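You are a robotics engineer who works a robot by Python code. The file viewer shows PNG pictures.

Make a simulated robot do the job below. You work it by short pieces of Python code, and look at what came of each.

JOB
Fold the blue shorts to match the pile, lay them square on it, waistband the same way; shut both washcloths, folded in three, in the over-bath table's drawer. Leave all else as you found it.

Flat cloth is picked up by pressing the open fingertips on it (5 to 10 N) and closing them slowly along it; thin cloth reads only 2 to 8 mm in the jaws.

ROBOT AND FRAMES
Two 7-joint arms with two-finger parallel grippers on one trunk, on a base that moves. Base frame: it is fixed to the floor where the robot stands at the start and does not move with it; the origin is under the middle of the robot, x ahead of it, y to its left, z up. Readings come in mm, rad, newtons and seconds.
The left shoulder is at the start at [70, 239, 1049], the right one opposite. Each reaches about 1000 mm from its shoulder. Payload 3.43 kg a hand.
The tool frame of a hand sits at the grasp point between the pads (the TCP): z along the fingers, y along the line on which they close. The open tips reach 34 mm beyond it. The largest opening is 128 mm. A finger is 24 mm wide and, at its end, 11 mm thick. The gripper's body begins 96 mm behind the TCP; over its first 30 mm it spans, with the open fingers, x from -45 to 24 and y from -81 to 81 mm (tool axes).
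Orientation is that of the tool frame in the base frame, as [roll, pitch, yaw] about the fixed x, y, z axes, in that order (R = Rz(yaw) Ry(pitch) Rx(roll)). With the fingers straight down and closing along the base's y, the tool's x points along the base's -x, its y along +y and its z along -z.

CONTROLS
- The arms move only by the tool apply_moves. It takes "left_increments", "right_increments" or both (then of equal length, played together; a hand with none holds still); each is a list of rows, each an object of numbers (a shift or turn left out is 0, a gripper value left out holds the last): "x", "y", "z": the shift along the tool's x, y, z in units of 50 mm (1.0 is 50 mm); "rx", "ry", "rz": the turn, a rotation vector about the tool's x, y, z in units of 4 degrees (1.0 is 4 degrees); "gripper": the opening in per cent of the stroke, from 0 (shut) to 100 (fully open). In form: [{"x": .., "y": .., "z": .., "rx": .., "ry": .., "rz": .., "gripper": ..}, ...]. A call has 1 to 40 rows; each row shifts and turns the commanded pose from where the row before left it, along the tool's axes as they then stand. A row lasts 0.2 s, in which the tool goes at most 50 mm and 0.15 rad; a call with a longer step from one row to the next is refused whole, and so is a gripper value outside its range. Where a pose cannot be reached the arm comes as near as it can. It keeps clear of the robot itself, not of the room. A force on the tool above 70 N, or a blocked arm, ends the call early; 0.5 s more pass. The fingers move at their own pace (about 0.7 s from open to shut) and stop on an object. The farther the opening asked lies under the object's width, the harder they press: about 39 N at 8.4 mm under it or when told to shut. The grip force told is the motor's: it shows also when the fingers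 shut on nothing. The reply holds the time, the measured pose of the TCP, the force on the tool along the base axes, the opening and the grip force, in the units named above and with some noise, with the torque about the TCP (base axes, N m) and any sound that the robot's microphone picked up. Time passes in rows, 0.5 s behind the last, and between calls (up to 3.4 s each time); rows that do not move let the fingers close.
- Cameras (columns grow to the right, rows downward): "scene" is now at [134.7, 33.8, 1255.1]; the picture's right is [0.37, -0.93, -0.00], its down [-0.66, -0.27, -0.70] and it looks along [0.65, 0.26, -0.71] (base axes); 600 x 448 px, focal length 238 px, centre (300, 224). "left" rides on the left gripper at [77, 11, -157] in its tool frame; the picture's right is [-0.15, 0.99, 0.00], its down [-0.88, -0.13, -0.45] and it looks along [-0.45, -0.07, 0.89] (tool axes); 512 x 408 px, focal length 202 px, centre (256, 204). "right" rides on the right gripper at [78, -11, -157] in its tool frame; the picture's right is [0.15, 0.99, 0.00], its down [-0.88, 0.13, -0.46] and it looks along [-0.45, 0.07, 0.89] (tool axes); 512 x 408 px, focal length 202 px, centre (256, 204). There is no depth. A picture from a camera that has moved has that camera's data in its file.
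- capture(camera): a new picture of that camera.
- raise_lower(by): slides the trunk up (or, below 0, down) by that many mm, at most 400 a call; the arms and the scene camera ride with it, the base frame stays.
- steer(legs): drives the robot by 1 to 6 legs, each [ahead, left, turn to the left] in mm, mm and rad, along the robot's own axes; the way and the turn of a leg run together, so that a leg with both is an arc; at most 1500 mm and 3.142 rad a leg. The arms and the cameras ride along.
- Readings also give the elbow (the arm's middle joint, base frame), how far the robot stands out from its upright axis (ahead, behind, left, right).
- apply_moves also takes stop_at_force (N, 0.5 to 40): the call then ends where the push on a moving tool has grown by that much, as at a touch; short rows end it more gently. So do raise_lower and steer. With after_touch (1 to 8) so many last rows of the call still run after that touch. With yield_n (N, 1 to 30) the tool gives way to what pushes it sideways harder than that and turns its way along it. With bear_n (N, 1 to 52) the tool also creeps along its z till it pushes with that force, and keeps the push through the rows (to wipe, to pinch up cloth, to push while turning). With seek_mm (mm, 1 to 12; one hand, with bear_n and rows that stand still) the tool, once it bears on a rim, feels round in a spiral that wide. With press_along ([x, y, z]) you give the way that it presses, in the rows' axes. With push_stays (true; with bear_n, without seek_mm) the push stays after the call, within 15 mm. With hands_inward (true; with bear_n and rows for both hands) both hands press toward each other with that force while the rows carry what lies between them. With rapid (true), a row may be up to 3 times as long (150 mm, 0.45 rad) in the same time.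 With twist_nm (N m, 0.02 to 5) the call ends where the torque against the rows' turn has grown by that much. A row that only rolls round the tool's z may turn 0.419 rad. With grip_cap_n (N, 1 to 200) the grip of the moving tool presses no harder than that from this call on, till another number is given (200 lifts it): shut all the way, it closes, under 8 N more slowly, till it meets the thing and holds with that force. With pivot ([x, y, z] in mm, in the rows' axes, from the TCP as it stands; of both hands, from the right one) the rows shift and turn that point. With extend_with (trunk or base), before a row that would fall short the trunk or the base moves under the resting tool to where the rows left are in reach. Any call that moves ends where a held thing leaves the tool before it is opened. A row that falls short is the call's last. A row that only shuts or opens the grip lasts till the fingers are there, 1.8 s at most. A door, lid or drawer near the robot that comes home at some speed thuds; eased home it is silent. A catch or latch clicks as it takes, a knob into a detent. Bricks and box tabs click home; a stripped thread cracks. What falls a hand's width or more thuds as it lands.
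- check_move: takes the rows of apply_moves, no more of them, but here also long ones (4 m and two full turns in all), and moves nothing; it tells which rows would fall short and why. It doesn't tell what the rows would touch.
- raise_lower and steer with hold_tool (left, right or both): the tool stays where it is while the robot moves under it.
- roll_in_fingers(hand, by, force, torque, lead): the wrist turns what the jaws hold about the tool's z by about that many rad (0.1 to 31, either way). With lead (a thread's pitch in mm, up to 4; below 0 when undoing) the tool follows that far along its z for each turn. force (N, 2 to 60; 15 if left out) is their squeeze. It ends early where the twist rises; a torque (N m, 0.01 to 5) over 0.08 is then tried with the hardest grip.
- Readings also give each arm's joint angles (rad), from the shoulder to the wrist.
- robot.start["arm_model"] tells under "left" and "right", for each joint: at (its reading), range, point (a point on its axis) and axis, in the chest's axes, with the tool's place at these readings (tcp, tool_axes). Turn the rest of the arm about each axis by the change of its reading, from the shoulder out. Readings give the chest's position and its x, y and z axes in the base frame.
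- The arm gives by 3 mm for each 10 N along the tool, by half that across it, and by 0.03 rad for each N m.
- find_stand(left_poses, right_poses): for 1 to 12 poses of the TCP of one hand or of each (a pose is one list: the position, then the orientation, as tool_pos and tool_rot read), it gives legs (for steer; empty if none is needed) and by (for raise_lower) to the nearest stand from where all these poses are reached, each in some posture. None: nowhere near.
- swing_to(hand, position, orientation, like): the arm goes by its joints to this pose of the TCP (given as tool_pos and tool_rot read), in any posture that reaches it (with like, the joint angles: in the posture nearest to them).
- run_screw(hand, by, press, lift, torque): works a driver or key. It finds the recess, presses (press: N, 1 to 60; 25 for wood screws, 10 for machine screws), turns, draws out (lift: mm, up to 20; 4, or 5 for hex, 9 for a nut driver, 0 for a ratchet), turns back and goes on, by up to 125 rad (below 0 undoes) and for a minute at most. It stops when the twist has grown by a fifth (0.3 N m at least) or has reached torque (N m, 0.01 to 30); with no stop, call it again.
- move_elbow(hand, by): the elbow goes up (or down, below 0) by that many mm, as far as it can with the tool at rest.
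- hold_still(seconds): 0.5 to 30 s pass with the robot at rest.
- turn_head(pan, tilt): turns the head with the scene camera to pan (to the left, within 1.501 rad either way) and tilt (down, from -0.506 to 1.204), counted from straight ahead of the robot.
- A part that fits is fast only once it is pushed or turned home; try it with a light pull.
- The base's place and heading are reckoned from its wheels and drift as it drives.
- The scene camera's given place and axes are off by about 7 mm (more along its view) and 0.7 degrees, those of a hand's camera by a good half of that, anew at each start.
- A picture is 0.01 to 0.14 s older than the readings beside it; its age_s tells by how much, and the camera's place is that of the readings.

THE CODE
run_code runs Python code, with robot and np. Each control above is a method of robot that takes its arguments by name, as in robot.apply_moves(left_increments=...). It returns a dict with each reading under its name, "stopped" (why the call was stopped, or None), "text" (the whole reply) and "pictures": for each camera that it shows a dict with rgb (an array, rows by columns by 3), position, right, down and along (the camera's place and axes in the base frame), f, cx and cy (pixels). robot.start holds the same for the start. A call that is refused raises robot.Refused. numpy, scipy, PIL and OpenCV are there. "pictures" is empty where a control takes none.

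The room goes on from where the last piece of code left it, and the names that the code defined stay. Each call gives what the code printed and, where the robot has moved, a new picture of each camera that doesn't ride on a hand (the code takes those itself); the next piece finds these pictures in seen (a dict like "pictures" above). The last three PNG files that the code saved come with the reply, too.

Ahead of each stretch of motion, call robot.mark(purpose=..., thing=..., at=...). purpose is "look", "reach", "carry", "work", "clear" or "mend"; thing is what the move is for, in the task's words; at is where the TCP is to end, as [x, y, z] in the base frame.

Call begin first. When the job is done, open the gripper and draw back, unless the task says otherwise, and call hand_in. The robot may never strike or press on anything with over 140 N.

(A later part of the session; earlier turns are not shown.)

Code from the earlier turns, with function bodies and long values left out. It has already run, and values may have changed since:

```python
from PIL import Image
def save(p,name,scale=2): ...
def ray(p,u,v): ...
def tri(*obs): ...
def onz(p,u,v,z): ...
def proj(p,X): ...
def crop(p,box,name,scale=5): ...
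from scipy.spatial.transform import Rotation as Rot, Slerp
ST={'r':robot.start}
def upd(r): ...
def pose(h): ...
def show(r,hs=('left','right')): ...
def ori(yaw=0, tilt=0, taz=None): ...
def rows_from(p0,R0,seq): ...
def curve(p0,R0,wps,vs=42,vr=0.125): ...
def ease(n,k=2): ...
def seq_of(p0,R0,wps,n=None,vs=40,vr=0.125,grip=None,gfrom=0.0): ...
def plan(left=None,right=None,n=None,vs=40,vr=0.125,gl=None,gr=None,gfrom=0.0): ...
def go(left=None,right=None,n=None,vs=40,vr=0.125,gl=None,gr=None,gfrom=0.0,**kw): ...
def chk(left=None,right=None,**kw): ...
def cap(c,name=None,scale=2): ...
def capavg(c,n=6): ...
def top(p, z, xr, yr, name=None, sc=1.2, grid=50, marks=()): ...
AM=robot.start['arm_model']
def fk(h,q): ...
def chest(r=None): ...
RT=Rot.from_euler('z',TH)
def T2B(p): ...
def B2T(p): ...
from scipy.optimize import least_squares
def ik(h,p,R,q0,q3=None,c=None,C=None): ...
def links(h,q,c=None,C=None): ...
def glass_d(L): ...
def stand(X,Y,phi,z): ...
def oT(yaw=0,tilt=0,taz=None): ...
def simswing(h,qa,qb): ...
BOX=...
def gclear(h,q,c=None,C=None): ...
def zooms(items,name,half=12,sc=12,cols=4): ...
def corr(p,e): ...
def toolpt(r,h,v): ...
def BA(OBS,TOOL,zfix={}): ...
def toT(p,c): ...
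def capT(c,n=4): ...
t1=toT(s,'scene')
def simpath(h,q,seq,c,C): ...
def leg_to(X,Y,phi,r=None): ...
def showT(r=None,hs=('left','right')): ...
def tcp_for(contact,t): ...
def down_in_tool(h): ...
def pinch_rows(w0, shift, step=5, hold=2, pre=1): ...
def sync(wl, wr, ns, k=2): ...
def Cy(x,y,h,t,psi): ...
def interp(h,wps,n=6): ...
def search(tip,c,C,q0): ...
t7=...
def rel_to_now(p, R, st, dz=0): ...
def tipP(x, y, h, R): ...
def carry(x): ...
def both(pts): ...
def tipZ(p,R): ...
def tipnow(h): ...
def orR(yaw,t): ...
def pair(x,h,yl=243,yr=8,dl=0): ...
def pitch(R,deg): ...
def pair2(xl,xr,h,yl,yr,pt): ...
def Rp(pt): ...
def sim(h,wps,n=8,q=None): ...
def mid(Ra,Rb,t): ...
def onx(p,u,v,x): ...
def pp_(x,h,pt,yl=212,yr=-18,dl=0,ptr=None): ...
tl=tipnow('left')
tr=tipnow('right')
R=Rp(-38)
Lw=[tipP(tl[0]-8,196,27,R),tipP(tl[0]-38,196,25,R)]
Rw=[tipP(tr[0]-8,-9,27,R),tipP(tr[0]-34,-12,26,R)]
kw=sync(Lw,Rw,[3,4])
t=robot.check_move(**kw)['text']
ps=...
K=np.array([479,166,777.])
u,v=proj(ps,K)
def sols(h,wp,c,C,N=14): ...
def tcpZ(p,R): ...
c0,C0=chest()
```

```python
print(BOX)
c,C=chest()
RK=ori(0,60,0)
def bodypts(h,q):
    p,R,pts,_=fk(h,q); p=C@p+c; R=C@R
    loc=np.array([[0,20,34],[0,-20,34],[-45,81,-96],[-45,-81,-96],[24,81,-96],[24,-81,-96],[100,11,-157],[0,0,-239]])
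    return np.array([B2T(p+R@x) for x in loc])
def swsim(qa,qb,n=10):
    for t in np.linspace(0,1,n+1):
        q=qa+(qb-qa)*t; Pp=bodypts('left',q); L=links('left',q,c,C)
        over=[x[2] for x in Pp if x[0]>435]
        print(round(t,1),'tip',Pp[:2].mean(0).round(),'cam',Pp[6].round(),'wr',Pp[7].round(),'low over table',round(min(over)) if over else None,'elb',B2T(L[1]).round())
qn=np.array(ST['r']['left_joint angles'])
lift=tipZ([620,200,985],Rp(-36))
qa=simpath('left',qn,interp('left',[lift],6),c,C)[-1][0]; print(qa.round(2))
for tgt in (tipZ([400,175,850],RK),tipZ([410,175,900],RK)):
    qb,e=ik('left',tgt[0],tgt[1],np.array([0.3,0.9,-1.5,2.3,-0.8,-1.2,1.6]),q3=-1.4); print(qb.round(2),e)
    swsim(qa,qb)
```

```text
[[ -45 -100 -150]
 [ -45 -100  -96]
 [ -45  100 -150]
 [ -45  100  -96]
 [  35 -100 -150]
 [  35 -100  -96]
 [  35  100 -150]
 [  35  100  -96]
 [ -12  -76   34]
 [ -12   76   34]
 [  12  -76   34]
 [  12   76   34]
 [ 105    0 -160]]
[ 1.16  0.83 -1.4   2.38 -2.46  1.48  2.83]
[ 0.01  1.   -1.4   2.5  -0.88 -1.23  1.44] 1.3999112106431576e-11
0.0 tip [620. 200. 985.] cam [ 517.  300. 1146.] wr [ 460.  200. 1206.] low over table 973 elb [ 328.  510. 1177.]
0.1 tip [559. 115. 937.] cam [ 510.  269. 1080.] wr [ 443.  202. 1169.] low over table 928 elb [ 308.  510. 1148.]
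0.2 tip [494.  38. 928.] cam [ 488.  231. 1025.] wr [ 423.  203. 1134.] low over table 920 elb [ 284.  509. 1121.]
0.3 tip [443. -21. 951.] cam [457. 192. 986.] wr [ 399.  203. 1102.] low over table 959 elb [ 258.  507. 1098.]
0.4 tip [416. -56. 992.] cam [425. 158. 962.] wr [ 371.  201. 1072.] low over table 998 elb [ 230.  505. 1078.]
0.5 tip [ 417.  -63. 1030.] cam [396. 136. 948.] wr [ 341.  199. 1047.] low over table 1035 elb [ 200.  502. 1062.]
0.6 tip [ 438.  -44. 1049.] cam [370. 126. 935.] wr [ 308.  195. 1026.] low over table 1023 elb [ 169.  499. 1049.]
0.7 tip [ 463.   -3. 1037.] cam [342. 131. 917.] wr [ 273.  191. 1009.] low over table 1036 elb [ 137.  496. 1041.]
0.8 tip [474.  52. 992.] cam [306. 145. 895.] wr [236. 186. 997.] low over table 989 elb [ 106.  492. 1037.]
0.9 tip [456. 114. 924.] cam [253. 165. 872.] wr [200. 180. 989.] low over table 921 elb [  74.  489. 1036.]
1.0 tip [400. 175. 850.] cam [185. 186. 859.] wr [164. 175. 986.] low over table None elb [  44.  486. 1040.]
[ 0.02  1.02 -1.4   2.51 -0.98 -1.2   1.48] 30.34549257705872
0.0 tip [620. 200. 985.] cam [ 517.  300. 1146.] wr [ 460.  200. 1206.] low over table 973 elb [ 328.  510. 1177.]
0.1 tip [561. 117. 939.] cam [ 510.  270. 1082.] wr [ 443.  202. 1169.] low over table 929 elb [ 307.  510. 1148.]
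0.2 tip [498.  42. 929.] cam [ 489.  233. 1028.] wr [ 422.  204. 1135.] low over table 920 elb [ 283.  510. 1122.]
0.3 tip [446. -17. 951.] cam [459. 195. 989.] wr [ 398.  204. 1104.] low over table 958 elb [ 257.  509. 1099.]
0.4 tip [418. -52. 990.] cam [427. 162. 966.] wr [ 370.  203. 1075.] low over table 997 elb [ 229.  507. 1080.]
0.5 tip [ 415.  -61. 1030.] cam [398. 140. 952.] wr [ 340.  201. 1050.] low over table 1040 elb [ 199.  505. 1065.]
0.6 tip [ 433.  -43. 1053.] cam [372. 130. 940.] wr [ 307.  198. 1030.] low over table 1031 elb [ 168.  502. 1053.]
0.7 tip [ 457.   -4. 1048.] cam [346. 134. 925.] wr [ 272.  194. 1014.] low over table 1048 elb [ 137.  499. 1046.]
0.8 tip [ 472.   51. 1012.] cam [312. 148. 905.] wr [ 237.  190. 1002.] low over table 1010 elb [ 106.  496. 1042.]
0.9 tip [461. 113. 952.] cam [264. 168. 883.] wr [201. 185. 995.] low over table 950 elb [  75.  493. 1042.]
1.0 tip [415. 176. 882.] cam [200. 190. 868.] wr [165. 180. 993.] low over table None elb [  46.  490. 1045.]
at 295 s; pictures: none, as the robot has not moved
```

```python
def toolT(h,q):
    p,R,_,_=fk(h,q); p=C@p+c; R=Rot.from_matrix(C@R); return p,R
def solve_mid(tip,q567,q3):
    def f(x):
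        q=np.r_[x,q567]; p,R=toolT('left',q)
        return list(B2T(p+R.apply([0,0,34]))-tip)+[100*(x[2]-q3)]
    s_=least_squares(f,[0.9,1.0,q3,2.3],bounds=([-1.1,-0.3,-2.5,0.1],[2.9,2.5,2.5,2.45]))
    return np.r_[s_.x,q567],np.linalg.norm(s_.fun[:3])
tgt=tipZ([405,172,835],RK)
qb,e=ik('left',tgt[0],tgt[1],np.array([0.3,0.9,-1.5,2.3,-0.8,-1.2,1.6]),q3=-1.6); print(qb.round(2),e)
for tip,q567,q3 in (([550,190,1000],[-2.0,0.45,2.5],-1.6),([530,170,1000],[-1.7,0.4,2.3],-1.7)):
    qm,e=solve_mid(np.array(tip),q567,q3); pm,Rm=toolT('left',qm); print('qm',qm.round(2),round(e,1),'z',(RT.inv()*Rm).apply([0,0,1]).round(2),'y',(RT.inv()*Rm).apply([0,1,0]).round(2))
    qq=sim('left',[tipZ([635,197,935],Rp(-37)),(pm,Rm)],n=4)
    swsim(qq,qb)
```

```text
[ 0.18  0.98 -1.6   2.45 -0.9  -1.3   1.53] 5.375664959563676e-13
qm [ 0.9   1.   -1.6   2.3  -2.    0.45  2.5 ] 194.9 z [ 0.26 -0.77 -0.58] y [0.95 0.12 0.27]
1 [ 1.03  0.8  -1.47  2.25 -2.65  1.35  2.82] e 0.3 margin 0.19 6 elb [ 322.  497. 1136.] wr [ 477.  197. 1126.] glass 192
3 [ 1.07  0.81 -1.45  2.3  -2.6   1.39  2.82] e 0.3 margin 0.18 6 elb [ 324.  501. 1148.] wr [ 472.  197. 1150.] glass 190
5 [ 0.94  0.94 -1.41  2.36 -2.36  0.97  2.78] e 0.2 margin 0.15 3 elb [ 262.  526. 1138.] wr [ 431.  233. 1125.] glass 226
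7 [ 0.85  1.   -1.53  2.3  -1.98  0.48  2.47] e 0.0 margin 0.21 3 elb [ 225.  533. 1128.] wr [ 399.  253. 1054.] glass 249
0.0 tip [470.  44. 898.] cam [445. 256. 935.] wr [ 399.  255. 1056.] low over table 892 elb [ 225.  533. 1128.]
0.1 tip [453.  12. 923.] cam [425. 226. 919.] wr [ 378.  247. 1038.] low over table 928 elb [ 214.  530. 1114.]
0.2 tip [447.  -8. 950.] cam [405. 200. 909.] wr [ 357.  240. 1023.] low over table 954 elb [ 202.  526. 1102.]
0.3 tip [449. -14. 973.] cam [386. 180. 902.] wr [ 334.  231. 1009.] low over table 976 elb [ 189.  522. 1090.]
0.4 tip [458.  -7. 986.] cam [368. 167. 895.] wr [311. 223. 997.] low over table 973 elb [ 176.  518. 1080.]
0.5 tip [469.  10. 988.] cam [350. 160. 888.] wr [288. 214. 988.] low over table 963 elb [ 161.  514. 1070.]
0.6 tip [477.  36. 976.] cam [329. 158. 878.] wr [264. 206. 980.] low over table 975 elb [ 146.  510. 1062.]
0.7 tip [479.  68. 952.] cam [303. 161. 868.] wr [240. 197. 975.] low over table 949 elb [ 131.  505. 1054.]
0.8 tip [469. 102. 917.] cam [272. 167. 857.] wr [216. 189. 972.] low over table 914 elb [ 115.  501. 1047.]
0.9 tip [444. 138. 876.] cam [234. 175. 848.] wr [192. 180. 971.] low over table 875 elb [  99.  496. 1042.]
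1.0 tip [405. 172. 835.] cam [190. 183. 844.] wr [168. 172. 972.] low over table None elb [  82.  491. 1038.]
qm [ 0.9  1.  -1.7  2.3 -1.7  0.4  2.3] 220.3 z [ 0.12 -0.84 -0.53] y [0.99 0.08 0.09]
1 [ 1.03  0.8  -1.47  2.25 -2.65  1.35  2.82] e 0.3 margin 0.19 6 elb [ 322.  497. 1136.] wr [ 477.  197. 1126.] glass 192
3 [ 1.07  0.81 -1.45  2.3  -2.6   1.39  2.82] e 0.3 margin 0.18 6 elb [ 324.  501. 1148.] wr [ 472.  197. 1150.] glass 190
5 [ 0.93  0.96 -1.41  2.38 -2.27  0.95  2.78] e 0.3 margin 0.13 3 elb [ 254.  528. 1138.] wr [ 422.  235. 1123.] glass 232
7 [ 0.8   1.   -1.57  2.3  -1.7   0.47  2.28] e 0.0 margin 0.21 3 elb [ 214.  531. 1118.] wr [ 379.  249. 1032.] glass 264
0.0 tip [411.  21. 889.] cam [403. 236. 907.] wr [ 379.  251. 1033.] low over table 945 elb [ 214.  531. 1118.]
0.1 tip [412.  -3. 915.] cam [387. 211. 897.] wr [ 359.  244. 1020.] low over table 950 elb [ 204.  528. 1106.]
0.2 tip [419. -15. 937.] cam [372. 190. 891.] wr [ 339.  236. 1007.] low over table 939 elb [ 192.  524. 1095.]
0.3 tip [432. -16. 954.] cam [358. 174. 886.] wr [318. 228. 997.] low over table 953 elb [ 180.  521. 1085.]
0.4 tip [446.  -7. 962.] cam [344. 164. 881.] wr [297. 220. 988.] low over table 949 elb [ 168.  517. 1076.]
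0.5 tip [459.  11. 961.] cam [328. 159. 875.] wr [275. 212. 981.] low over table 959 elb [ 155.  513. 1067.]
0.6 tip [468.  37. 949.] cam [310. 159. 868.] wr [253. 204. 976.] low over table 946 elb [ 141.  509. 1060.]
0.7 tip [469.  68. 928.] cam [287. 162. 860.] wr [232. 196. 972.] low over table 925 elb [ 127.  504. 1053.]
0.8 tip [460. 102. 900.] cam [260. 168. 852.] wr [210. 188. 970.] low over table 897 elb [ 112.  500. 1047.]
0.9 tip [438. 137. 867.] cam [227. 175. 846.] wr [189. 180. 970.] low over table 866 elb [  97.  496. 1042.]
1.0 tip [405. 172. 835.] cam [190. 183. 844.] wr [168. 172. 972.] low over table None elb [  82.  491. 1038.]
at 295 s; pictures: none, as the robot has not moved
```

```python
RTi=RT.inv().as_matrix()
def tipT(q):
    p,R,_,_=fk('left',q); return RTi@(C@(p+R@np.array([0,0,34.]))+c)
print(tipT(qn),tipnow('left'))
def solve_mid(tip,q567,q3):
    f=lambda x: list(tipT(np.r_[x,q567])-tip)+[100*(x[2]-q3)]
    s_=least_squares(f,[0.9,1.0,q3,2.3],bounds=([-1.1,-0.3,-2.5,0.1],[2.9,2.5,2.5,2.45]))
    return np.r_[s_.x,q567],np.linalg.norm(s_.fun[:3])
tgt=tipZ([405,172,845],RK)
qb,e=ik('left',tgt[0],tgt[1],np.array([0.3,0.9,-1.5,2.3,-0.8,-1.2,1.6]),q3=-1.7); print(qb.round(2),e)
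for tip,q567,q3 in (([520,180,965],[-2.0,0.45,2.5],-1.7),([490,180,960],[-1.6,0.35,2.2],-1.9)):
    qm,e=solve_mid(np.array(tip),q567,q3); pm,Rm=toolT('left',qm); print('qm',qm.round(2),round(e,1),'z',(RT.inv()*Rm).apply([0,0,1]).round(2),'y',(RT.inv()*Rm).apply([0,1,0]).round(2))
    qq=sim('left',[tipZ([635,197,935],Rp(-37)),(pm,Rm)],n=4)
    swsim(qq,qb)
```

```text
[646.55887137 194.16976986 889.92428884] [648.6 196.1 887.6]
[ 0.27  0.99 -1.7   2.48 -0.9  -1.35  1.55] 3.341612793071482e-13
qm [ 1.2   1.26 -1.7   2.35 -2.    0.45  2.5 ] 0.0 z [ 0.48 -0.6  -0.65] y [0.87 0.2  0.46]
1 [ 1.03  0.8  -1.47  2.25 -2.65  1.35  2.82] e 0.3 margin 0.19 6 elb [ 322.  497. 1136.] wr [ 477.  197. 1126.] glass 192
3 [ 1.07  0.81 -1.45  2.3  -2.6   1.39  2.82] e 0.3 margin 0.18 6 elb [ 324.  501. 1148.] wr [ 472.  197. 1150.] glass 190
5 [ 1.01  1.05 -1.38  2.37 -2.37  0.98  2.75] e 0.0 margin 0.14 3 elb [ 234.  548. 1174.] wr [ 429.  273. 1157.] glass 223
7 [ 0.98  1.26 -1.43  2.35 -1.95  0.53  2.43] e 0.0 margin 0.16 3 elb [ 154.  572. 1211.] wr [ 391.  341. 1139.] glass 223
0.0 tip [520. 180. 965.] cam [ 453.  374. 1032.] wr [ 390.  343. 1141.] low over table 956 elb [ 154.  572. 1211.]
0.1 tip [501. 127. 975.] cam [ 442.  333. 1001.] wr [ 377.  327. 1113.] low over table 967 elb [ 157.  567. 1194.]
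0.2 tip [489.  90. 992.] cam [427. 296. 976.] wr [ 361.  311. 1086.] low over table 985 elb [ 158.  563. 1177.]
0.3 tip [ 484.   68. 1009.] cam [410. 264. 957.] wr [ 342.  294. 1063.] low over table 1003 elb [ 157.  557. 1159.]
0.4 tip [ 486.   61. 1019.] cam [392. 238. 940.] wr [ 321.  277. 1042.] low over table 1015 elb [ 155.  551. 1141.]
0.5 tip [ 491.   66. 1019.] cam [371. 219. 924.] wr [ 298.  260. 1023.] low over table 1007 elb [ 150.  544. 1124.]
0.6 tip [ 495.   81. 1005.] cam [347. 205. 908.] wr [ 274.  242. 1008.] low over table 985 elb [ 144.  536. 1106.]
0.7 tip [492. 102. 977.] cam [318. 196. 891.] wr [248. 224. 997.] low over table 976 elb [ 136.  527. 1089.]
0.8 tip [478. 126. 938.] cam [282. 190. 874.] wr [222. 206. 988.] low over table 936 elb [ 126.  518. 1073.]
0.9 tip [450. 150. 892.] cam [239. 186. 861.] wr [195. 189. 983.] low over table 890 elb [ 114.  507. 1057.]
1.0 tip [405. 172. 845.] cam [190. 183. 854.] wr [168. 172. 982.] low over table None elb [ 100.  497. 1043.]
qm [ 1.34  1.3  -1.9   2.32 -1.6   0.35  2.2 ] 0.0 z [ 0.4  -0.68 -0.62] y [0.91 0.24 0.34]
1 [ 1.03  0.8  -1.47  2.25 -2.65  1.35  2.82] e 0.3 margin 0.19 6 elb [ 322.  497. 1136.] wr [ 477.  197. 1126.] glass 192
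3 [ 1.07  0.81 -1.45  2.3  -2.6   1.39  2.82] e 0.3 margin 0.18 6 elb [ 324.  501. 1148.] wr [ 472.  197. 1150.] glass 190
5 [ 1.    1.08 -1.37  2.37 -2.29  0.92  2.74] e 0.0 margin 0.14 3 elb [ 220.  553. 1179.] wr [ 424.  285. 1155.] glass 224
7 [ 0.96  1.31 -1.46  2.32 -1.61  0.47  2.19] e 0.0 margin 0.19 3 elb [ 134.  574. 1220.] wr [ 381.  362. 1126.] glass 215
0.0 tip [490. 180. 960.] cam [ 431.  381. 1010.] wr [ 380.  364. 1128.] low over table 953 elb [ 134.  574. 1220.]
0.1 tip [487. 139. 970.] cam [422. 344. 984.] wr [ 367.  346. 1101.] low over table 964 elb [ 139.  570. 1203.]
0.2 tip [487. 110. 982.] cam [410. 311. 962.] wr [ 351.  328. 1076.] low over table 976 elb [ 143.  566. 1185.]
0.3 tip [490.  94. 991.] cam [396. 282. 943.] wr [ 334.  308. 1054.] low over table 986 elb [ 144.  560. 1167.]
0.4 tip [494.  88. 993.] cam [379. 258. 926.] wr [ 314.  289. 1034.] low over table 990 elb [ 144.  554. 1148.]
0.5 tip [497.  92. 988.] cam [358. 238. 910.] wr [ 292.  269. 1017.] low over table 985 elb [ 141.  547. 1130.]
0.6 tip [497. 103. 972.] cam [334. 222. 895.] wr [ 268.  249. 1004.] low over table 972 elb [ 137.  538. 1111.]
0.7 tip [489. 118. 948.] cam [306. 210. 881.] wr [244. 229. 993.] low over table 947 elb [ 131.  529. 1093.]
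0.8 tip [473. 136. 917.] cam [272. 199. 868.] wr [219. 210. 986.] low over table 915 elb [ 122.  519. 1076.]
0.9 tip [445. 155. 881.] cam [233. 191. 858.] wr [194. 191. 982.] low over table 880 elb [ 112.  508. 1059.]
1.0 tip [405. 172. 845.] cam [190. 183. 854.] wr [168. 172. 982.] low over table None elb [ 100.  497. 1043.]
at 295 s; pictures: none, as the robot has not moved
```

```python
RYr=ori(3.8,9,93.8); RYl=ori(3.8,9,-86.2)
res={}
for lab,q567,tip,q3 in (('a',[-1.5,0.0,2.1],[505,180,975],-1.5),('b',[-1.5,0.15,2.1],[505,180,975],-1.5),('c',[-1.5,-0.1,2.1],[505,180,975],-1.4)):
    qm,e=solve_mid(np.array(tip),q567,q3); pm,Rm=toolT('left',qm); print('qm',qm.round(2),round(e,1),'z',(RT.inv()*Rm).apply([0,0,1]).round(2),'y',(RT.inv()*Rm).apply([0,1,0]).round(2))
    Lw=[tipZ([635,197,932],Rp(-38)),(pm,Rm),tipZ([405,172,900],ori(-25,60)),tipZ([425,166,815],ori(-3,60))]
    Rw=[tipZ([640,-10,935],Rp(-32)),tipZ([600,-5,975],ori(-45,12,30)),tipZ([586,5,965],ori(-10,9,80)),tipZ([583,12,950],RYr)]
    kw=sync(Lw,Rw,[3,9,7,5]); res[lab]=(Lw,Rw,kw)
    print(lab,[round(max(np.linalg.norm([r_[k] for k in ('rx','ry','rz')])*4/57.3 for r_ in kw[h+'_increments']),3) for h in ('left','right')],robot.check_move(**kw)['text'])
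sim('left',res['a'][0],n=6)
```

```text
qm [ 0.79  1.35 -1.5   2.32 -1.5   0.    2.1 ] 0.0 z [ 0.63 -0.68 -0.36] y [0.77 0.55 0.32]
a [np.float64(0.119), np.float64(0.094)] left hand would fall short: row 18, 19 (row 18: joint 4, 7 at its end (1 is at the shoulder); short by 21.0 mm and 0.087 rad; another posture of the arm reaches the last pose; with extend_with the robot looks for a place from which the rows are in reach)
qm [ 0.87  1.35 -1.5   2.31 -1.5   0.15  2.1 ] 0.0 z [ 0.56 -0.7  -0.44] y [0.83 0.45 0.34]
b [np.float64(0.11), np.float64(0.094)] left hand would fall short: row 17, 18, 19 (row 17: joint 4, 7 at its end (1 is at the shoulder); short by 6.0 mm and 0.035 rad; another posture of the arm reaches the last pose; with extend_with the robot looks for a place from which the rows are in reach)
qm [ 0.64  1.35 -1.4   2.32 -1.5  -0.1   2.1 ] 0.0 z [ 0.69 -0.66 -0.3 ] y [0.73 0.62 0.29]
c [np.float64(0.127), np.float64(0.094)] left hand would fall short: row 18, 19 (row 18: joint 4 at its end (1 is at the shoulder); short by 20.0 mm and 0.087 rad; another posture of the arm reaches the last pose; with extend_with the robot looks for a place from which the rows are in reach)
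2 [ 1.03  0.8  -1.47  2.26 -2.67  1.34  2.82] e 0.1 margin 0.18 6 elb [ 320.  497. 1134.] wr [ 476.  197. 1123.] glass 194
5 [ 1.06  0.81 -1.45  2.3  -2.63  1.38  2.83] e 0.1 margin 0.18 6 elb [ 321.  501. 1144.] wr [ 469.  197. 1145.] glass 193
8 [ 0.87  1.13 -1.33  2.39 -2.5   0.76  2.94] e 0.0 margin 0.06 6 elb [ 190.  556. 1168.] wr [ 401.  294. 1131.] glass 239
11 [ 0.79  1.35 -1.49  2.32 -2.32  0.    2.92] e 0.1 margin 0.09 6 elb [ 106.  572. 1212.] wr [ 334.  365. 1073.] glass 247
14 [-0.34  1.17 -0.43  2.47 -2.69  0.31  3.26] e 0.0 margin -0.26 6 elb [  -7.  520. 1119.] wr [ 257.  320. 1051.] glass 321
17 [-0.67  0.9  -0.22  2.56 -2.87  0.53  3.38] e 0.0 margin -0.38 6 elb [-100.  436. 1066.] wr [ 193.  271. 1035.] glass 368
20 [-0.68  0.62 -0.24  2.48 -3.04  0.59  3.36] e 0.1 margin -0.36 6 elb [-130.  337. 1005.] wr [189. 225. 993.] glass 373
23 [-0.7   0.36 -0.24  2.38 -3.21  0.57  3.35] e 0.1 margin -0.35 4 elb [-142.  230.  970.] wr [192. 178. 950.] glass 377
at 295 s; pictures: scene
```

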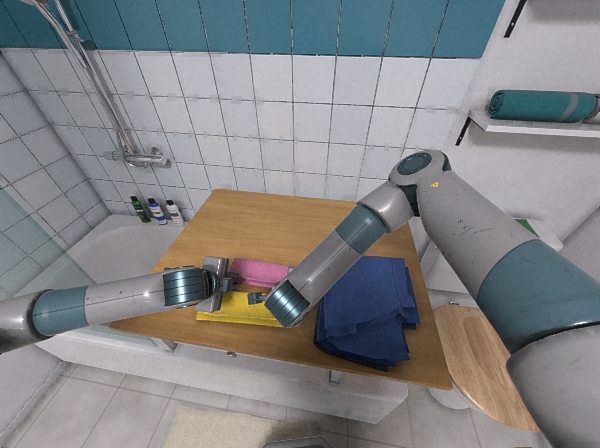

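```python
def longrows(h,p0,R0,wps): return rows_from(p0,R0,[(p,R,None) for p,R in wps])
RK=ori(0,60,0)
for lab,q567,tip,q3,w3 in (('a',[-1.5,0.0,2.1],[505,180,965],-1.5,tipZ([408,190,880],ori(-32,58))),('b',[-1.5,0.15,2.1],[505,180,965],-1.5,tipZ([408,190,880],ori(-32,58))),('c',[-1.2,0.0,1.8],[495,190,960],-1.6,tipZ([408,190,875],ori(-30,60)))):
    qm,e=solve_mid(np.array(tip),q567,q3); pm,Rm=toolT('left',qm)
    Lw=[tipZ([635,197,932],Rp(-38)),(pm,Rm),w3,tipZ([428,166,805],ori(-3,60))]
    Rw=[tipZ([640,-10,935],Rp(-32)),tipZ([600,-5,975],ori(-45,12,30)),tipZ([586,5,965],ori(-10,9,80)),tipZ([583,12,950],RYr)]
    kw=sync(Lw,Rw,[3,9,7,5]); res[lab]=(Lw,Rw,kw)
    more=longrows('left',*Lw[-1],[tcpZ([462,166,790],RK),tcpZ([330,166,790],RK),tcpZ([200,166,790],RK),tcpZ([170,175,830],RK),tipZ([330,250,900],ori(0,35,0)),tipZ([565,255,920],RYl),tipZ([565,255,870],RYl)])
    print(lab,len(kw['left_increments']),robot.check_move(left_increments=kw['left_increments']+more)['text'])
```

```text
a 26 left hand would fall short: row 29, 31, 32, 33 (row 29: joint 1 at its end (1 is at the shoulder); short by 21.0 mm and 0.0 rad; another posture of the arm reaches the last pose; with extend_with the robot looks for a place from which the rows are in reach)
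b 26 left hand would fall short: row 29, 31, 32, 33 (row 29: joint 1 at its end (1 is at the shoulder); short by 22.0 mm and 0.0 rad; another posture of the arm reaches the last pose; with extend_with the robot looks for a place from which the rows are in reach)
c 26 left hand would fall short: row 29, 31, 32, 33 (row 29: joint 1 at its end (1 is at the shoulder); short by 21.0 mm and 0.0 rad; another posture of the arm reaches the last pose; with extend_with the robot looks for a place from which the rows are in reach)
at 295 s; pictures: scene
```

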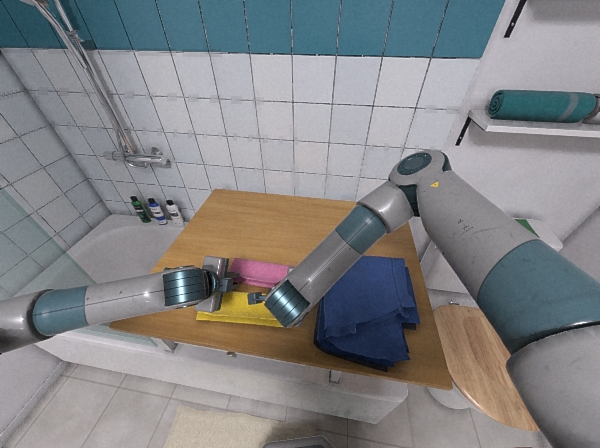

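```python
qm,e=solve_mid(np.array([500,190,965]),[-1.8,0.35,2.35],-1.45); pm,Rm=toolT('left',qm); print(qm.round(2),e)
Lw=[tipZ([635,197,932],Rp(-38)),(pm,Rm)]
qq=sim('left',Lw,n=4)
for tgt in (tipZ([395,185,870],ori(-24,60)),tipZ([400,175,840],ori(-12,60))):
    qb,e=ik('left',tgt[0],tgt[1],np.array([0.3,0.9,-1.5,2.3,-0.8,-1.0,1.6]),q3=-1.55); print(qb.round(2),e)
    swsim(qq,qb)
```

```text
[ 0.9   1.34 -1.45  2.34 -1.8   0.35  2.35] 2.3437142008433856e-13
1 [ 1.03  0.8  -1.47  2.26 -2.67  1.34  2.82] e 0.2 margin 0.18 6 elb [ 320.  497. 1134.] wr [ 476.  197. 1122.] glass 194
3 [ 1.06  0.81 -1.45  2.3  -2.63  1.38  2.83] e 0.2 margin 0.18 6 elb [ 321.  501. 1144.] wr [ 468.  197. 1145.] glass 193
5 [ 0.96  1.1  -1.37  2.38 -2.4   0.89  2.81] e 0.0 margin 0.13 3 elb [ 210.  555. 1176.] wr [ 414.  286. 1148.] glass 231
7 [ 0.94  1.35 -1.5   2.34 -1.81  0.34  2.36] e 0.0 margin 0.17 3 elb [ 121.  575. 1225.] wr [ 363.  365. 1118.] glass 226
[ 0.28  1.31 -1.55  2.47 -0.89 -0.7   1.56] 2.7606349656452857e-13
0.0 tip [500. 190. 965.] cam [ 418.  386. 1005.] wr [ 361.  367. 1120.] low over table 957 elb [ 121.  575. 1225.]
0.1 tip [485. 166. 966.] cam [404. 365. 985.] wr [ 347.  359. 1102.] low over table 960 elb [ 117.  574. 1217.]
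0.2 tip [474. 149. 969.] cam [388. 347. 968.] wr [ 331.  351. 1084.] low over table 963 elb [ 112.  572. 1210.]
0.3 tip [466. 138. 971.] cam [370. 331. 952.] wr [ 315.  343. 1069.] low over table 966 elb [ 108.  570. 1202.]
0.4 tip [460. 133. 970.] cam [352. 317. 939.] wr [ 297.  334. 1055.] low over table 966 elb [ 102.  568. 1195.]
0.5 tip [456. 133. 965.] cam [333. 306. 926.] wr [ 278.  326. 1042.] low over table 962 elb [  96.  566. 1188.]
0.6 tip [451. 138. 955.] cam [311. 298. 914.] wr [ 259.  317. 1032.] low over table 953 elb [  90.  564. 1182.]
0.7 tip [444. 146. 941.] cam [288. 291. 904.] wr [ 240.  308. 1023.] low over table 942 elb [  82.  562. 1176.]
0.8 tip [433. 158. 921.] cam [262. 287. 894.] wr [ 220.  299. 1016.] low over table 921 elb [  75.  559. 1170.]
0.9 tip [417. 171. 897.] cam [234. 284. 885.] wr [ 199.  290. 1010.] low over table None elb [  67.  556. 1166.]
1.0 tip [395. 185. 870.] cam [203. 283. 879.] wr [ 179.  281. 1006.] low over table None elb [  59.  554. 1161.]
[ 0.18  1.13 -1.55  2.44 -0.9  -0.99  1.54] 1.976165726538072e-13
0.0 tip [500. 190. 965.] cam [ 418.  386. 1005.] wr [ 361.  367. 1120.] low over table 957 elb [ 121.  575. 1225.]
0.1 tip [489. 158. 969.] cam [407. 357. 981.] wr [ 349.  354. 1097.] low over table 962 elb [ 122.  573. 1212.]
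0.2 tip [482. 134. 975.] cam [394. 331. 960.] wr [ 334.  341. 1075.] low over table 969 elb [ 122.  570. 1198.]
0.3 tip [478. 120. 979.] cam [379. 308. 942.] wr [ 318.  327. 1055.] low over table 974 elb [ 120.  566. 1183.]
0.4 tip [477. 114. 978.] cam [362. 289. 926.] wr [ 300.  313. 1037.] low over table 975 elb [ 117.  562. 1169.]
0.5 tip [476. 115. 972.] cam [342. 273. 910.] wr [ 280.  299. 1021.] low over table 969 elb [ 112.  557. 1155.]
0.6 tip [473. 122. 958.] cam [320. 260. 895.] wr [ 260.  284. 1008.] low over table 957 elb [ 106.  551. 1141.]
0.7 tip [467. 133. 936.] cam [294. 251. 881.] wr [238. 269. 996.] low over table 936 elb [  98.  545. 1127.]
0.8 tip [453. 146. 908.] cam [264. 243. 868.] wr [215. 254. 987.] low over table 908 elb [  89.  538. 1114.]
0.9 tip [432. 161. 875.] cam [230. 236. 857.] wr [192. 239. 981.] low over table 875 elb [  78.  531. 1102.]
1.0 tip [400. 175. 840.] cam [192. 230. 849.] wr [169. 224. 976.] low over table None elb [  66.  523. 1090.]
at 295 s; pictures: none, as the robot has not moved
```

```python
Rw=[tipZ([640,-10,935],Rp(-32)),tipZ([583,12,955],RYr)]
kw=sync(Lw,Rw,[3,12])
for h in ('left','right'):
    for i,row in enumerate(kw[h+'_increments']):
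        if i>=5: row['gripper']=50/1.28
t=robot.check_move(**kw)['text']; print(t)
tgt=tipZ([395,185,868],ori(-22,60))
qb,e=ik('left',tgt[0],tgt[1],np.array([0.3,0.9,-1.5,2.3,-0.8,-1.0,1.6]),q3=-1.5); print(qb.round(2),e)
if 'every row' in t:
    robot.mark(purpose='reach',thing="over-bath table's drawer (knob)",at=[float(v) for v in tcpZ([462,166,790],RK)[0]])
    r=upd(robot.apply_moves(**kw)); showT()
    swsim(np.array(r['left_joint angles']),qb)
    ps=capT('scene',3); pr=capT('right',3); pl=capT('left',2)
    top(ps,872,(480,820),(-100,320),'t.png',sc=2.4); save(pr,'r.png',2); save(pl,'l.png',2)
```

```text
every row is in reach
[ 0.21  1.29 -1.5   2.48 -0.88 -0.73  1.54] 1.374018770641761e-13
t 299.3 stopped None
left [482.4 211.2 984.7] z [ 0.51 -0.64 -0.57] y [0.86 0.33 0.39] F [ 4.5  2.3 -0.3] w 49.7 g 0.1 elb [ 112.  572. 1212.] q [ 0.77  1.34 -1.3   2.36 -1.84  0.39  2.38]
right [583.4   7.6 989.5] z [-0.02  0.15 -0.99] y [-0.06  0.99  0.15] F [ 0.3 -0.4  0.6] w 50.2 g 0.1 elb [ 655. -296. 1423.] q [ 1.92  0.27 -2.22  2.09 -1.58  0.78 -1.22]
base [119.8 -96.7] 14.8 chest z 1298.2 head [-0.099, 0.723] glass 231
0.0 tip [498. 188. 966.] cam [ 416.  383. 1008.] wr [ 358.  363. 1122.] low over table 958 elb [ 112.  572. 1212.]
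0.1 tip [483. 162. 969.] cam [402. 361. 987.] wr [ 344.  355. 1103.] low over table 962 elb [ 109.  571. 1204.]
0.2 tip [472. 143. 973.] cam [386. 341. 969.] wr [ 329.  347. 1086.] low over table 967 elb [ 105.  569. 1197.]
0.3 tip [464. 131. 976.] cam [370. 324. 954.] wr [ 313.  338. 1069.] low over table 971 elb [ 100.  567. 1190.]
0.4 tip [459. 125. 977.] cam [352. 309. 940.] wr [ 295.  329. 1055.] low over table 973 elb [  95.  565. 1184.]
0.5 tip [455. 126. 973.] cam [333. 298. 927.] wr [ 276.  320. 1042.] low over table 970 elb [  89.  563. 1178.]
0.6 tip [452. 132. 963.] cam [312. 289. 915.] wr [ 257.  311. 1031.] low over table 961 elb [  83.  560. 1172.]
0.7 tip [446. 142. 947.] cam [288. 283. 904.] wr [ 237.  302. 1022.] low over table 948 elb [  76.  558. 1166.]
0.8 tip [435. 155. 925.] cam [262. 279. 893.] wr [ 217.  292. 1014.] low over table 925 elb [  70.  555. 1161.]
0.9 tip [419. 169. 898.] cam [232. 277. 884.] wr [ 196.  283. 1008.] low over table None elb [  62.  553. 1156.]
1.0 tip [395. 185. 868.] cam [199. 276. 877.] wr [ 176.  274. 1004.] low over table None elb [  54.  550. 1152.]
at 299 s; pictures: scene, t.png, r.png, l.png
```

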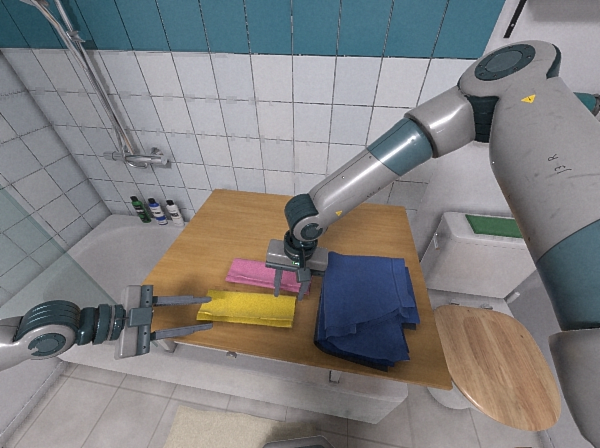

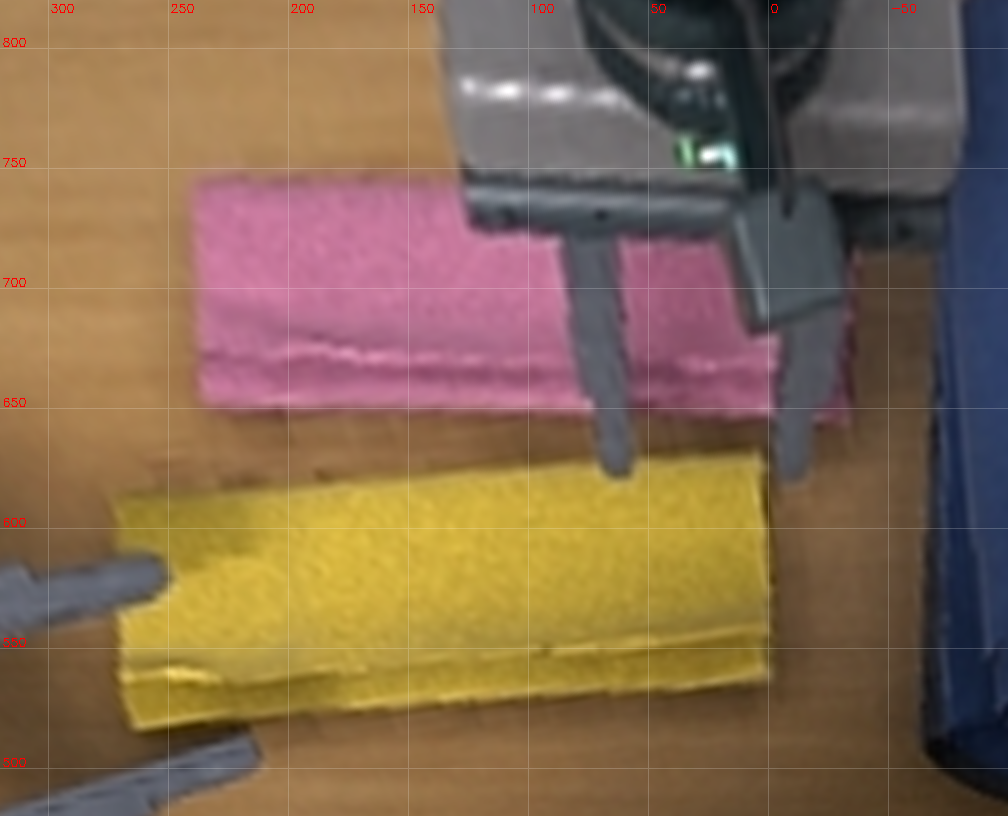

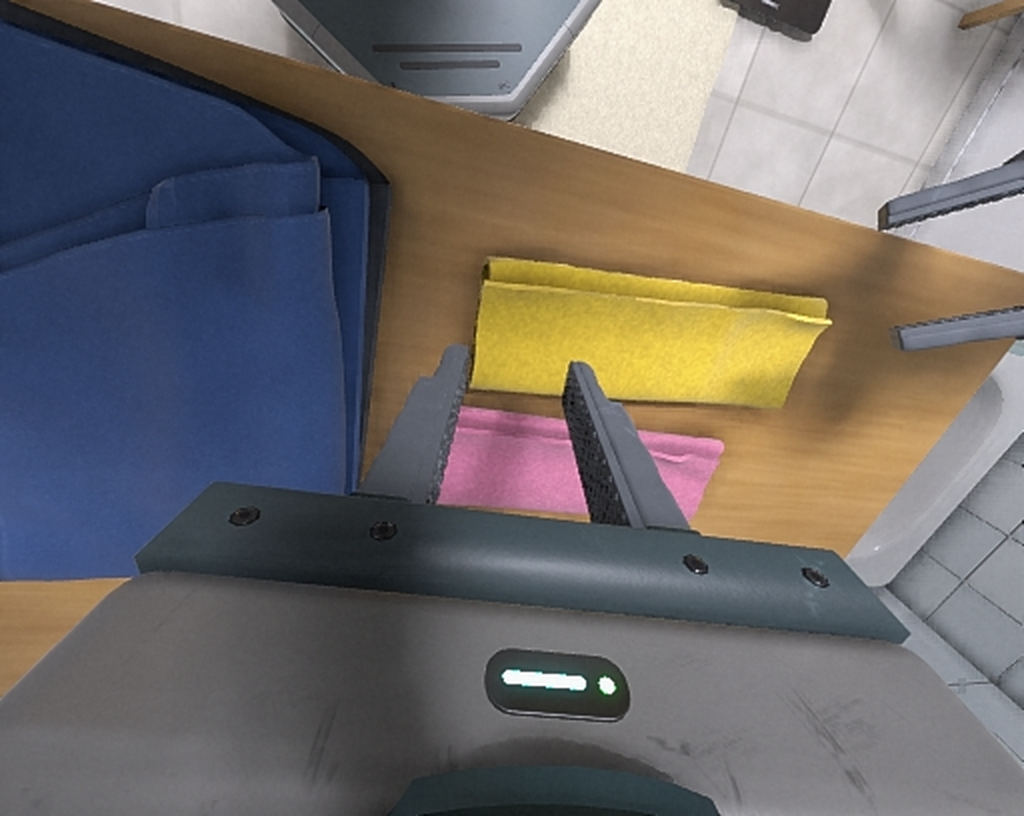

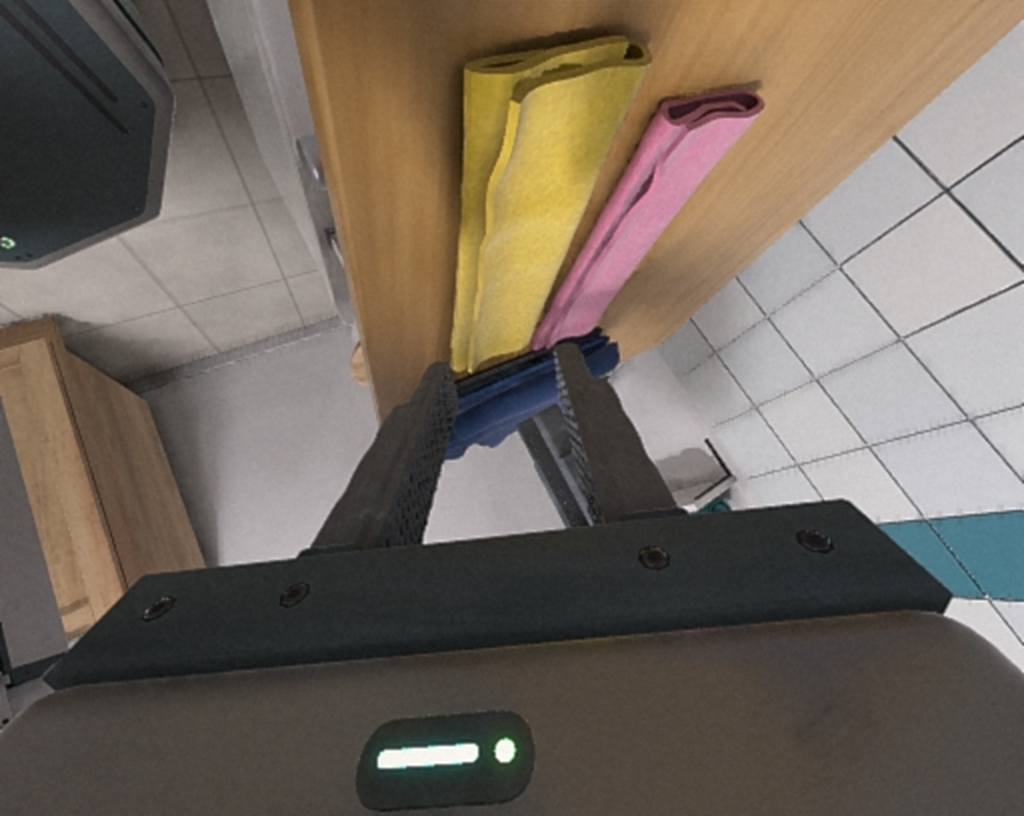

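```python
r=upd(robot.swing_to(hand='left',position=[float(v) for v in tgt[0]],orientation=[float(v) for v in tgt[1].as_euler('xyz')],like=[float(v) for v in qb])); showT(hs=('left',))
pk1=capT('left',3)
Image.fromarray(pk1['rgb'][::-1,::-1]).resize((1024,816),Image.LANCZOS).save('l.png'); print(proj(pk1,K))
```

```text
t 301.8 stopped None
left [367.2 195.7 885.1] z [ 0.8  -0.33 -0.5 ] y [ 0.38  0.93 -0.  ] F [4.1 2.  0.5] w 49.7 g 0.1 elb [  50.  548. 1151.] q [ 0.18  1.29 -1.46  2.48 -0.87 -0.73  1.52]
base [119.8 -96.7] 14.8 chest z 1298.0 head [-0.099, 0.723] glass 365
[260.27466044 130.69872175]
at 302 s; pictures: scene, l.png
```

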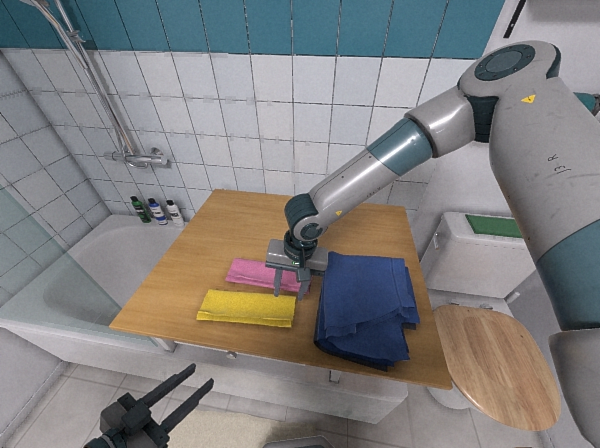

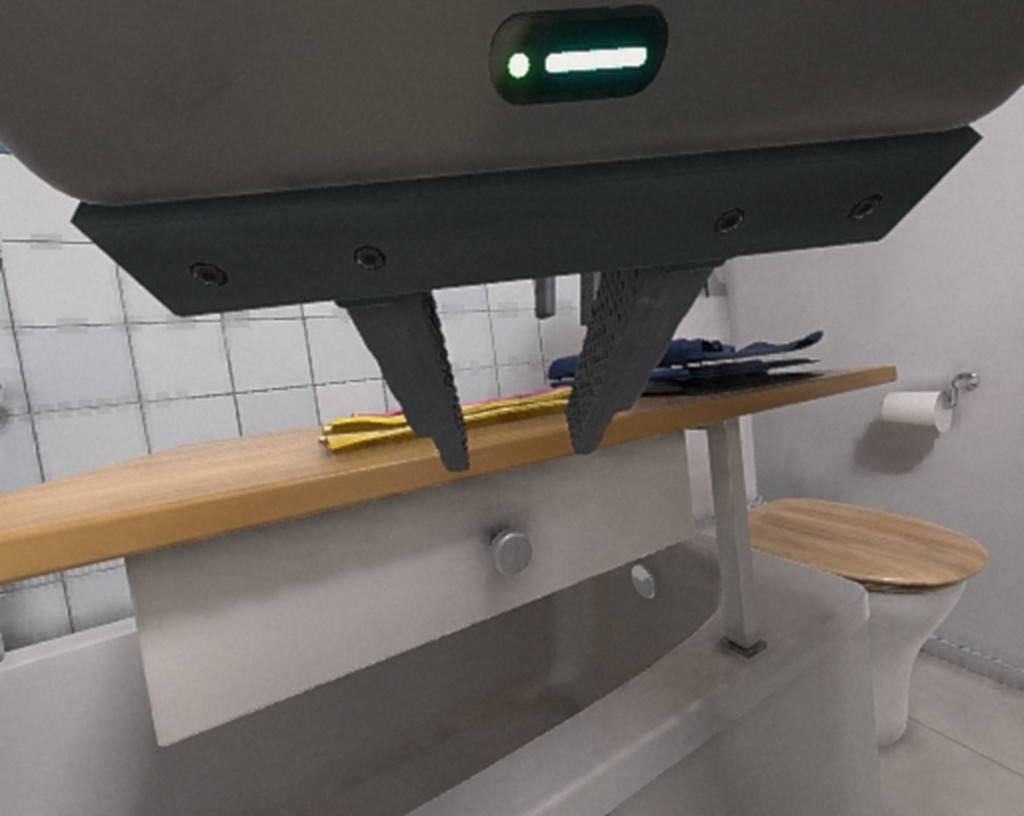

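```python
pk1=capT('left',6); im=Image.fromarray(pk1['rgb'][::-1,::-1])
im.crop((260,150,460,220)).resize((1600,560),Image.LANCZOS).save('a.png')
im.crop((225,250,285,300)).resize((900,750),Image.LANCZOS).save('b.png')
def fl(u,v): return 512-u,408-v
print(onx(pk1,*fl(160/2,746/2),500),onx(pk1,*fl(694/2,535/2),500),onx(pk1,*fl(124/2,560/2),500))
```

```text
[500.         376.1616673  724.41984542] [500.         -51.88562276 724.07862411] [500.         376.67497824 831.36099575]
at 302 s; pictures: a.png, b.png
```

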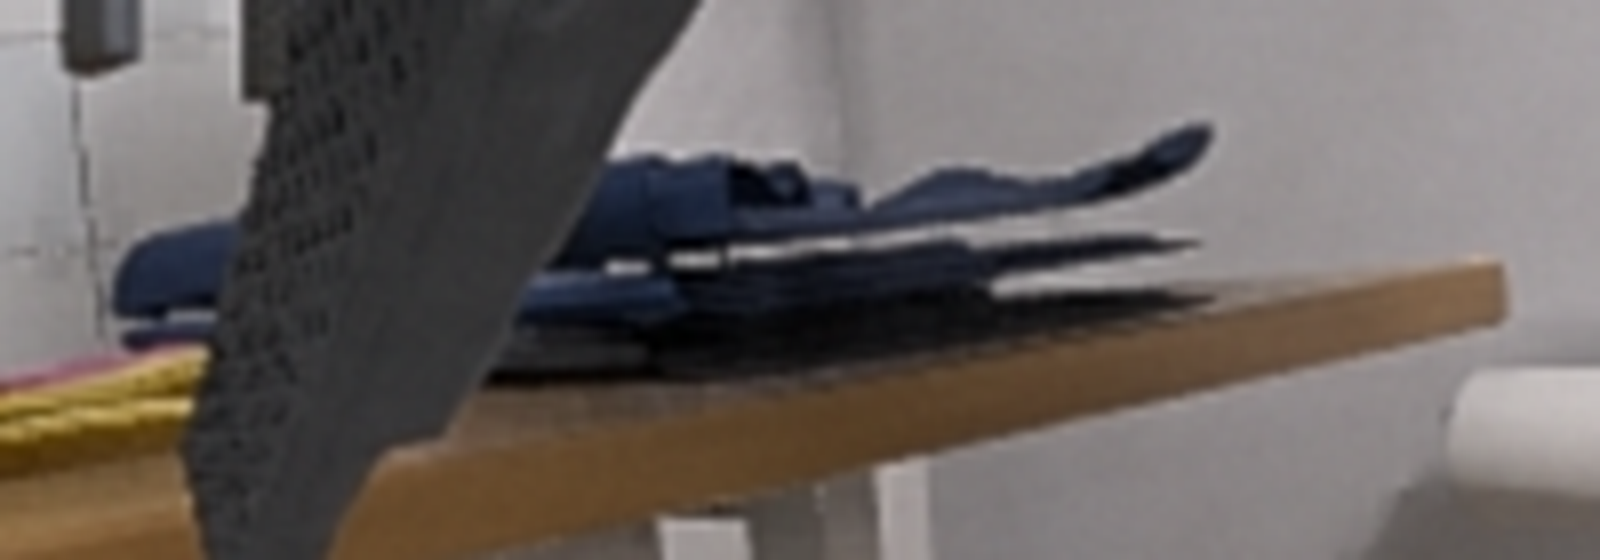

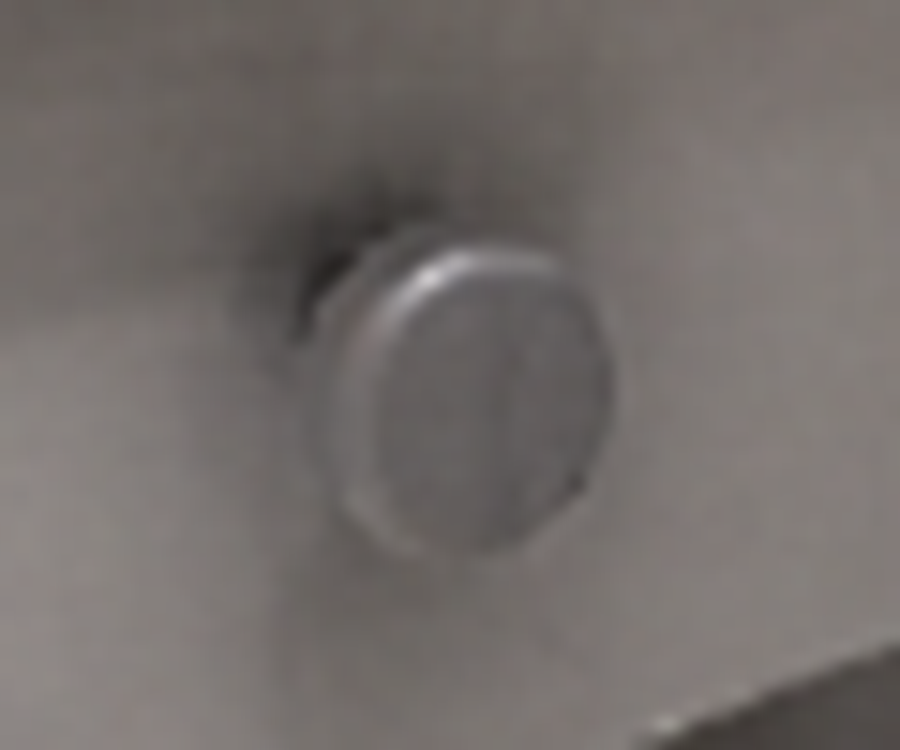

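```python
print(tri((pk1,254.7,130.7),(t7,281,285.6),(t1,280.6,251.4)))
w=[tipZ([418,172,828],ori(-8,60)),tipZ([448,163,798],RK)]
r=go(left=w,vs=25,gl=52/1.28); showT(hs=('left',))
pk2=capT('left',6); im=Image.fromarray(pk2['rgb'][::-1,::-1]); im.resize((1024,816),Image.LANCZOS).save('l.png')
im.crop((210,200,310,290)).resize((1000,900),Image.LANCZOS).save('b.png')
```

```text
(array([469.8, 162.7, 779.9]), [1.6, 1.1, 0.9])
t 303.4 stopped None
left [419.2 163.2 815.2] z [ 0.87  0.   -0.5 ] y [-0.  1. -0.] F [3.3 2.6 0.1] w 52.8 g 0.1 elb [  75.  462. 1005.] q [ 0.09  0.89 -1.39  2.32 -0.82 -1.17  1.47]
base [119.8 -96.7] 14.8 chest z 1298.0 head [-0.099, 0.723] glass 376
at 303 s; pictures: scene, l.png, b.png
```

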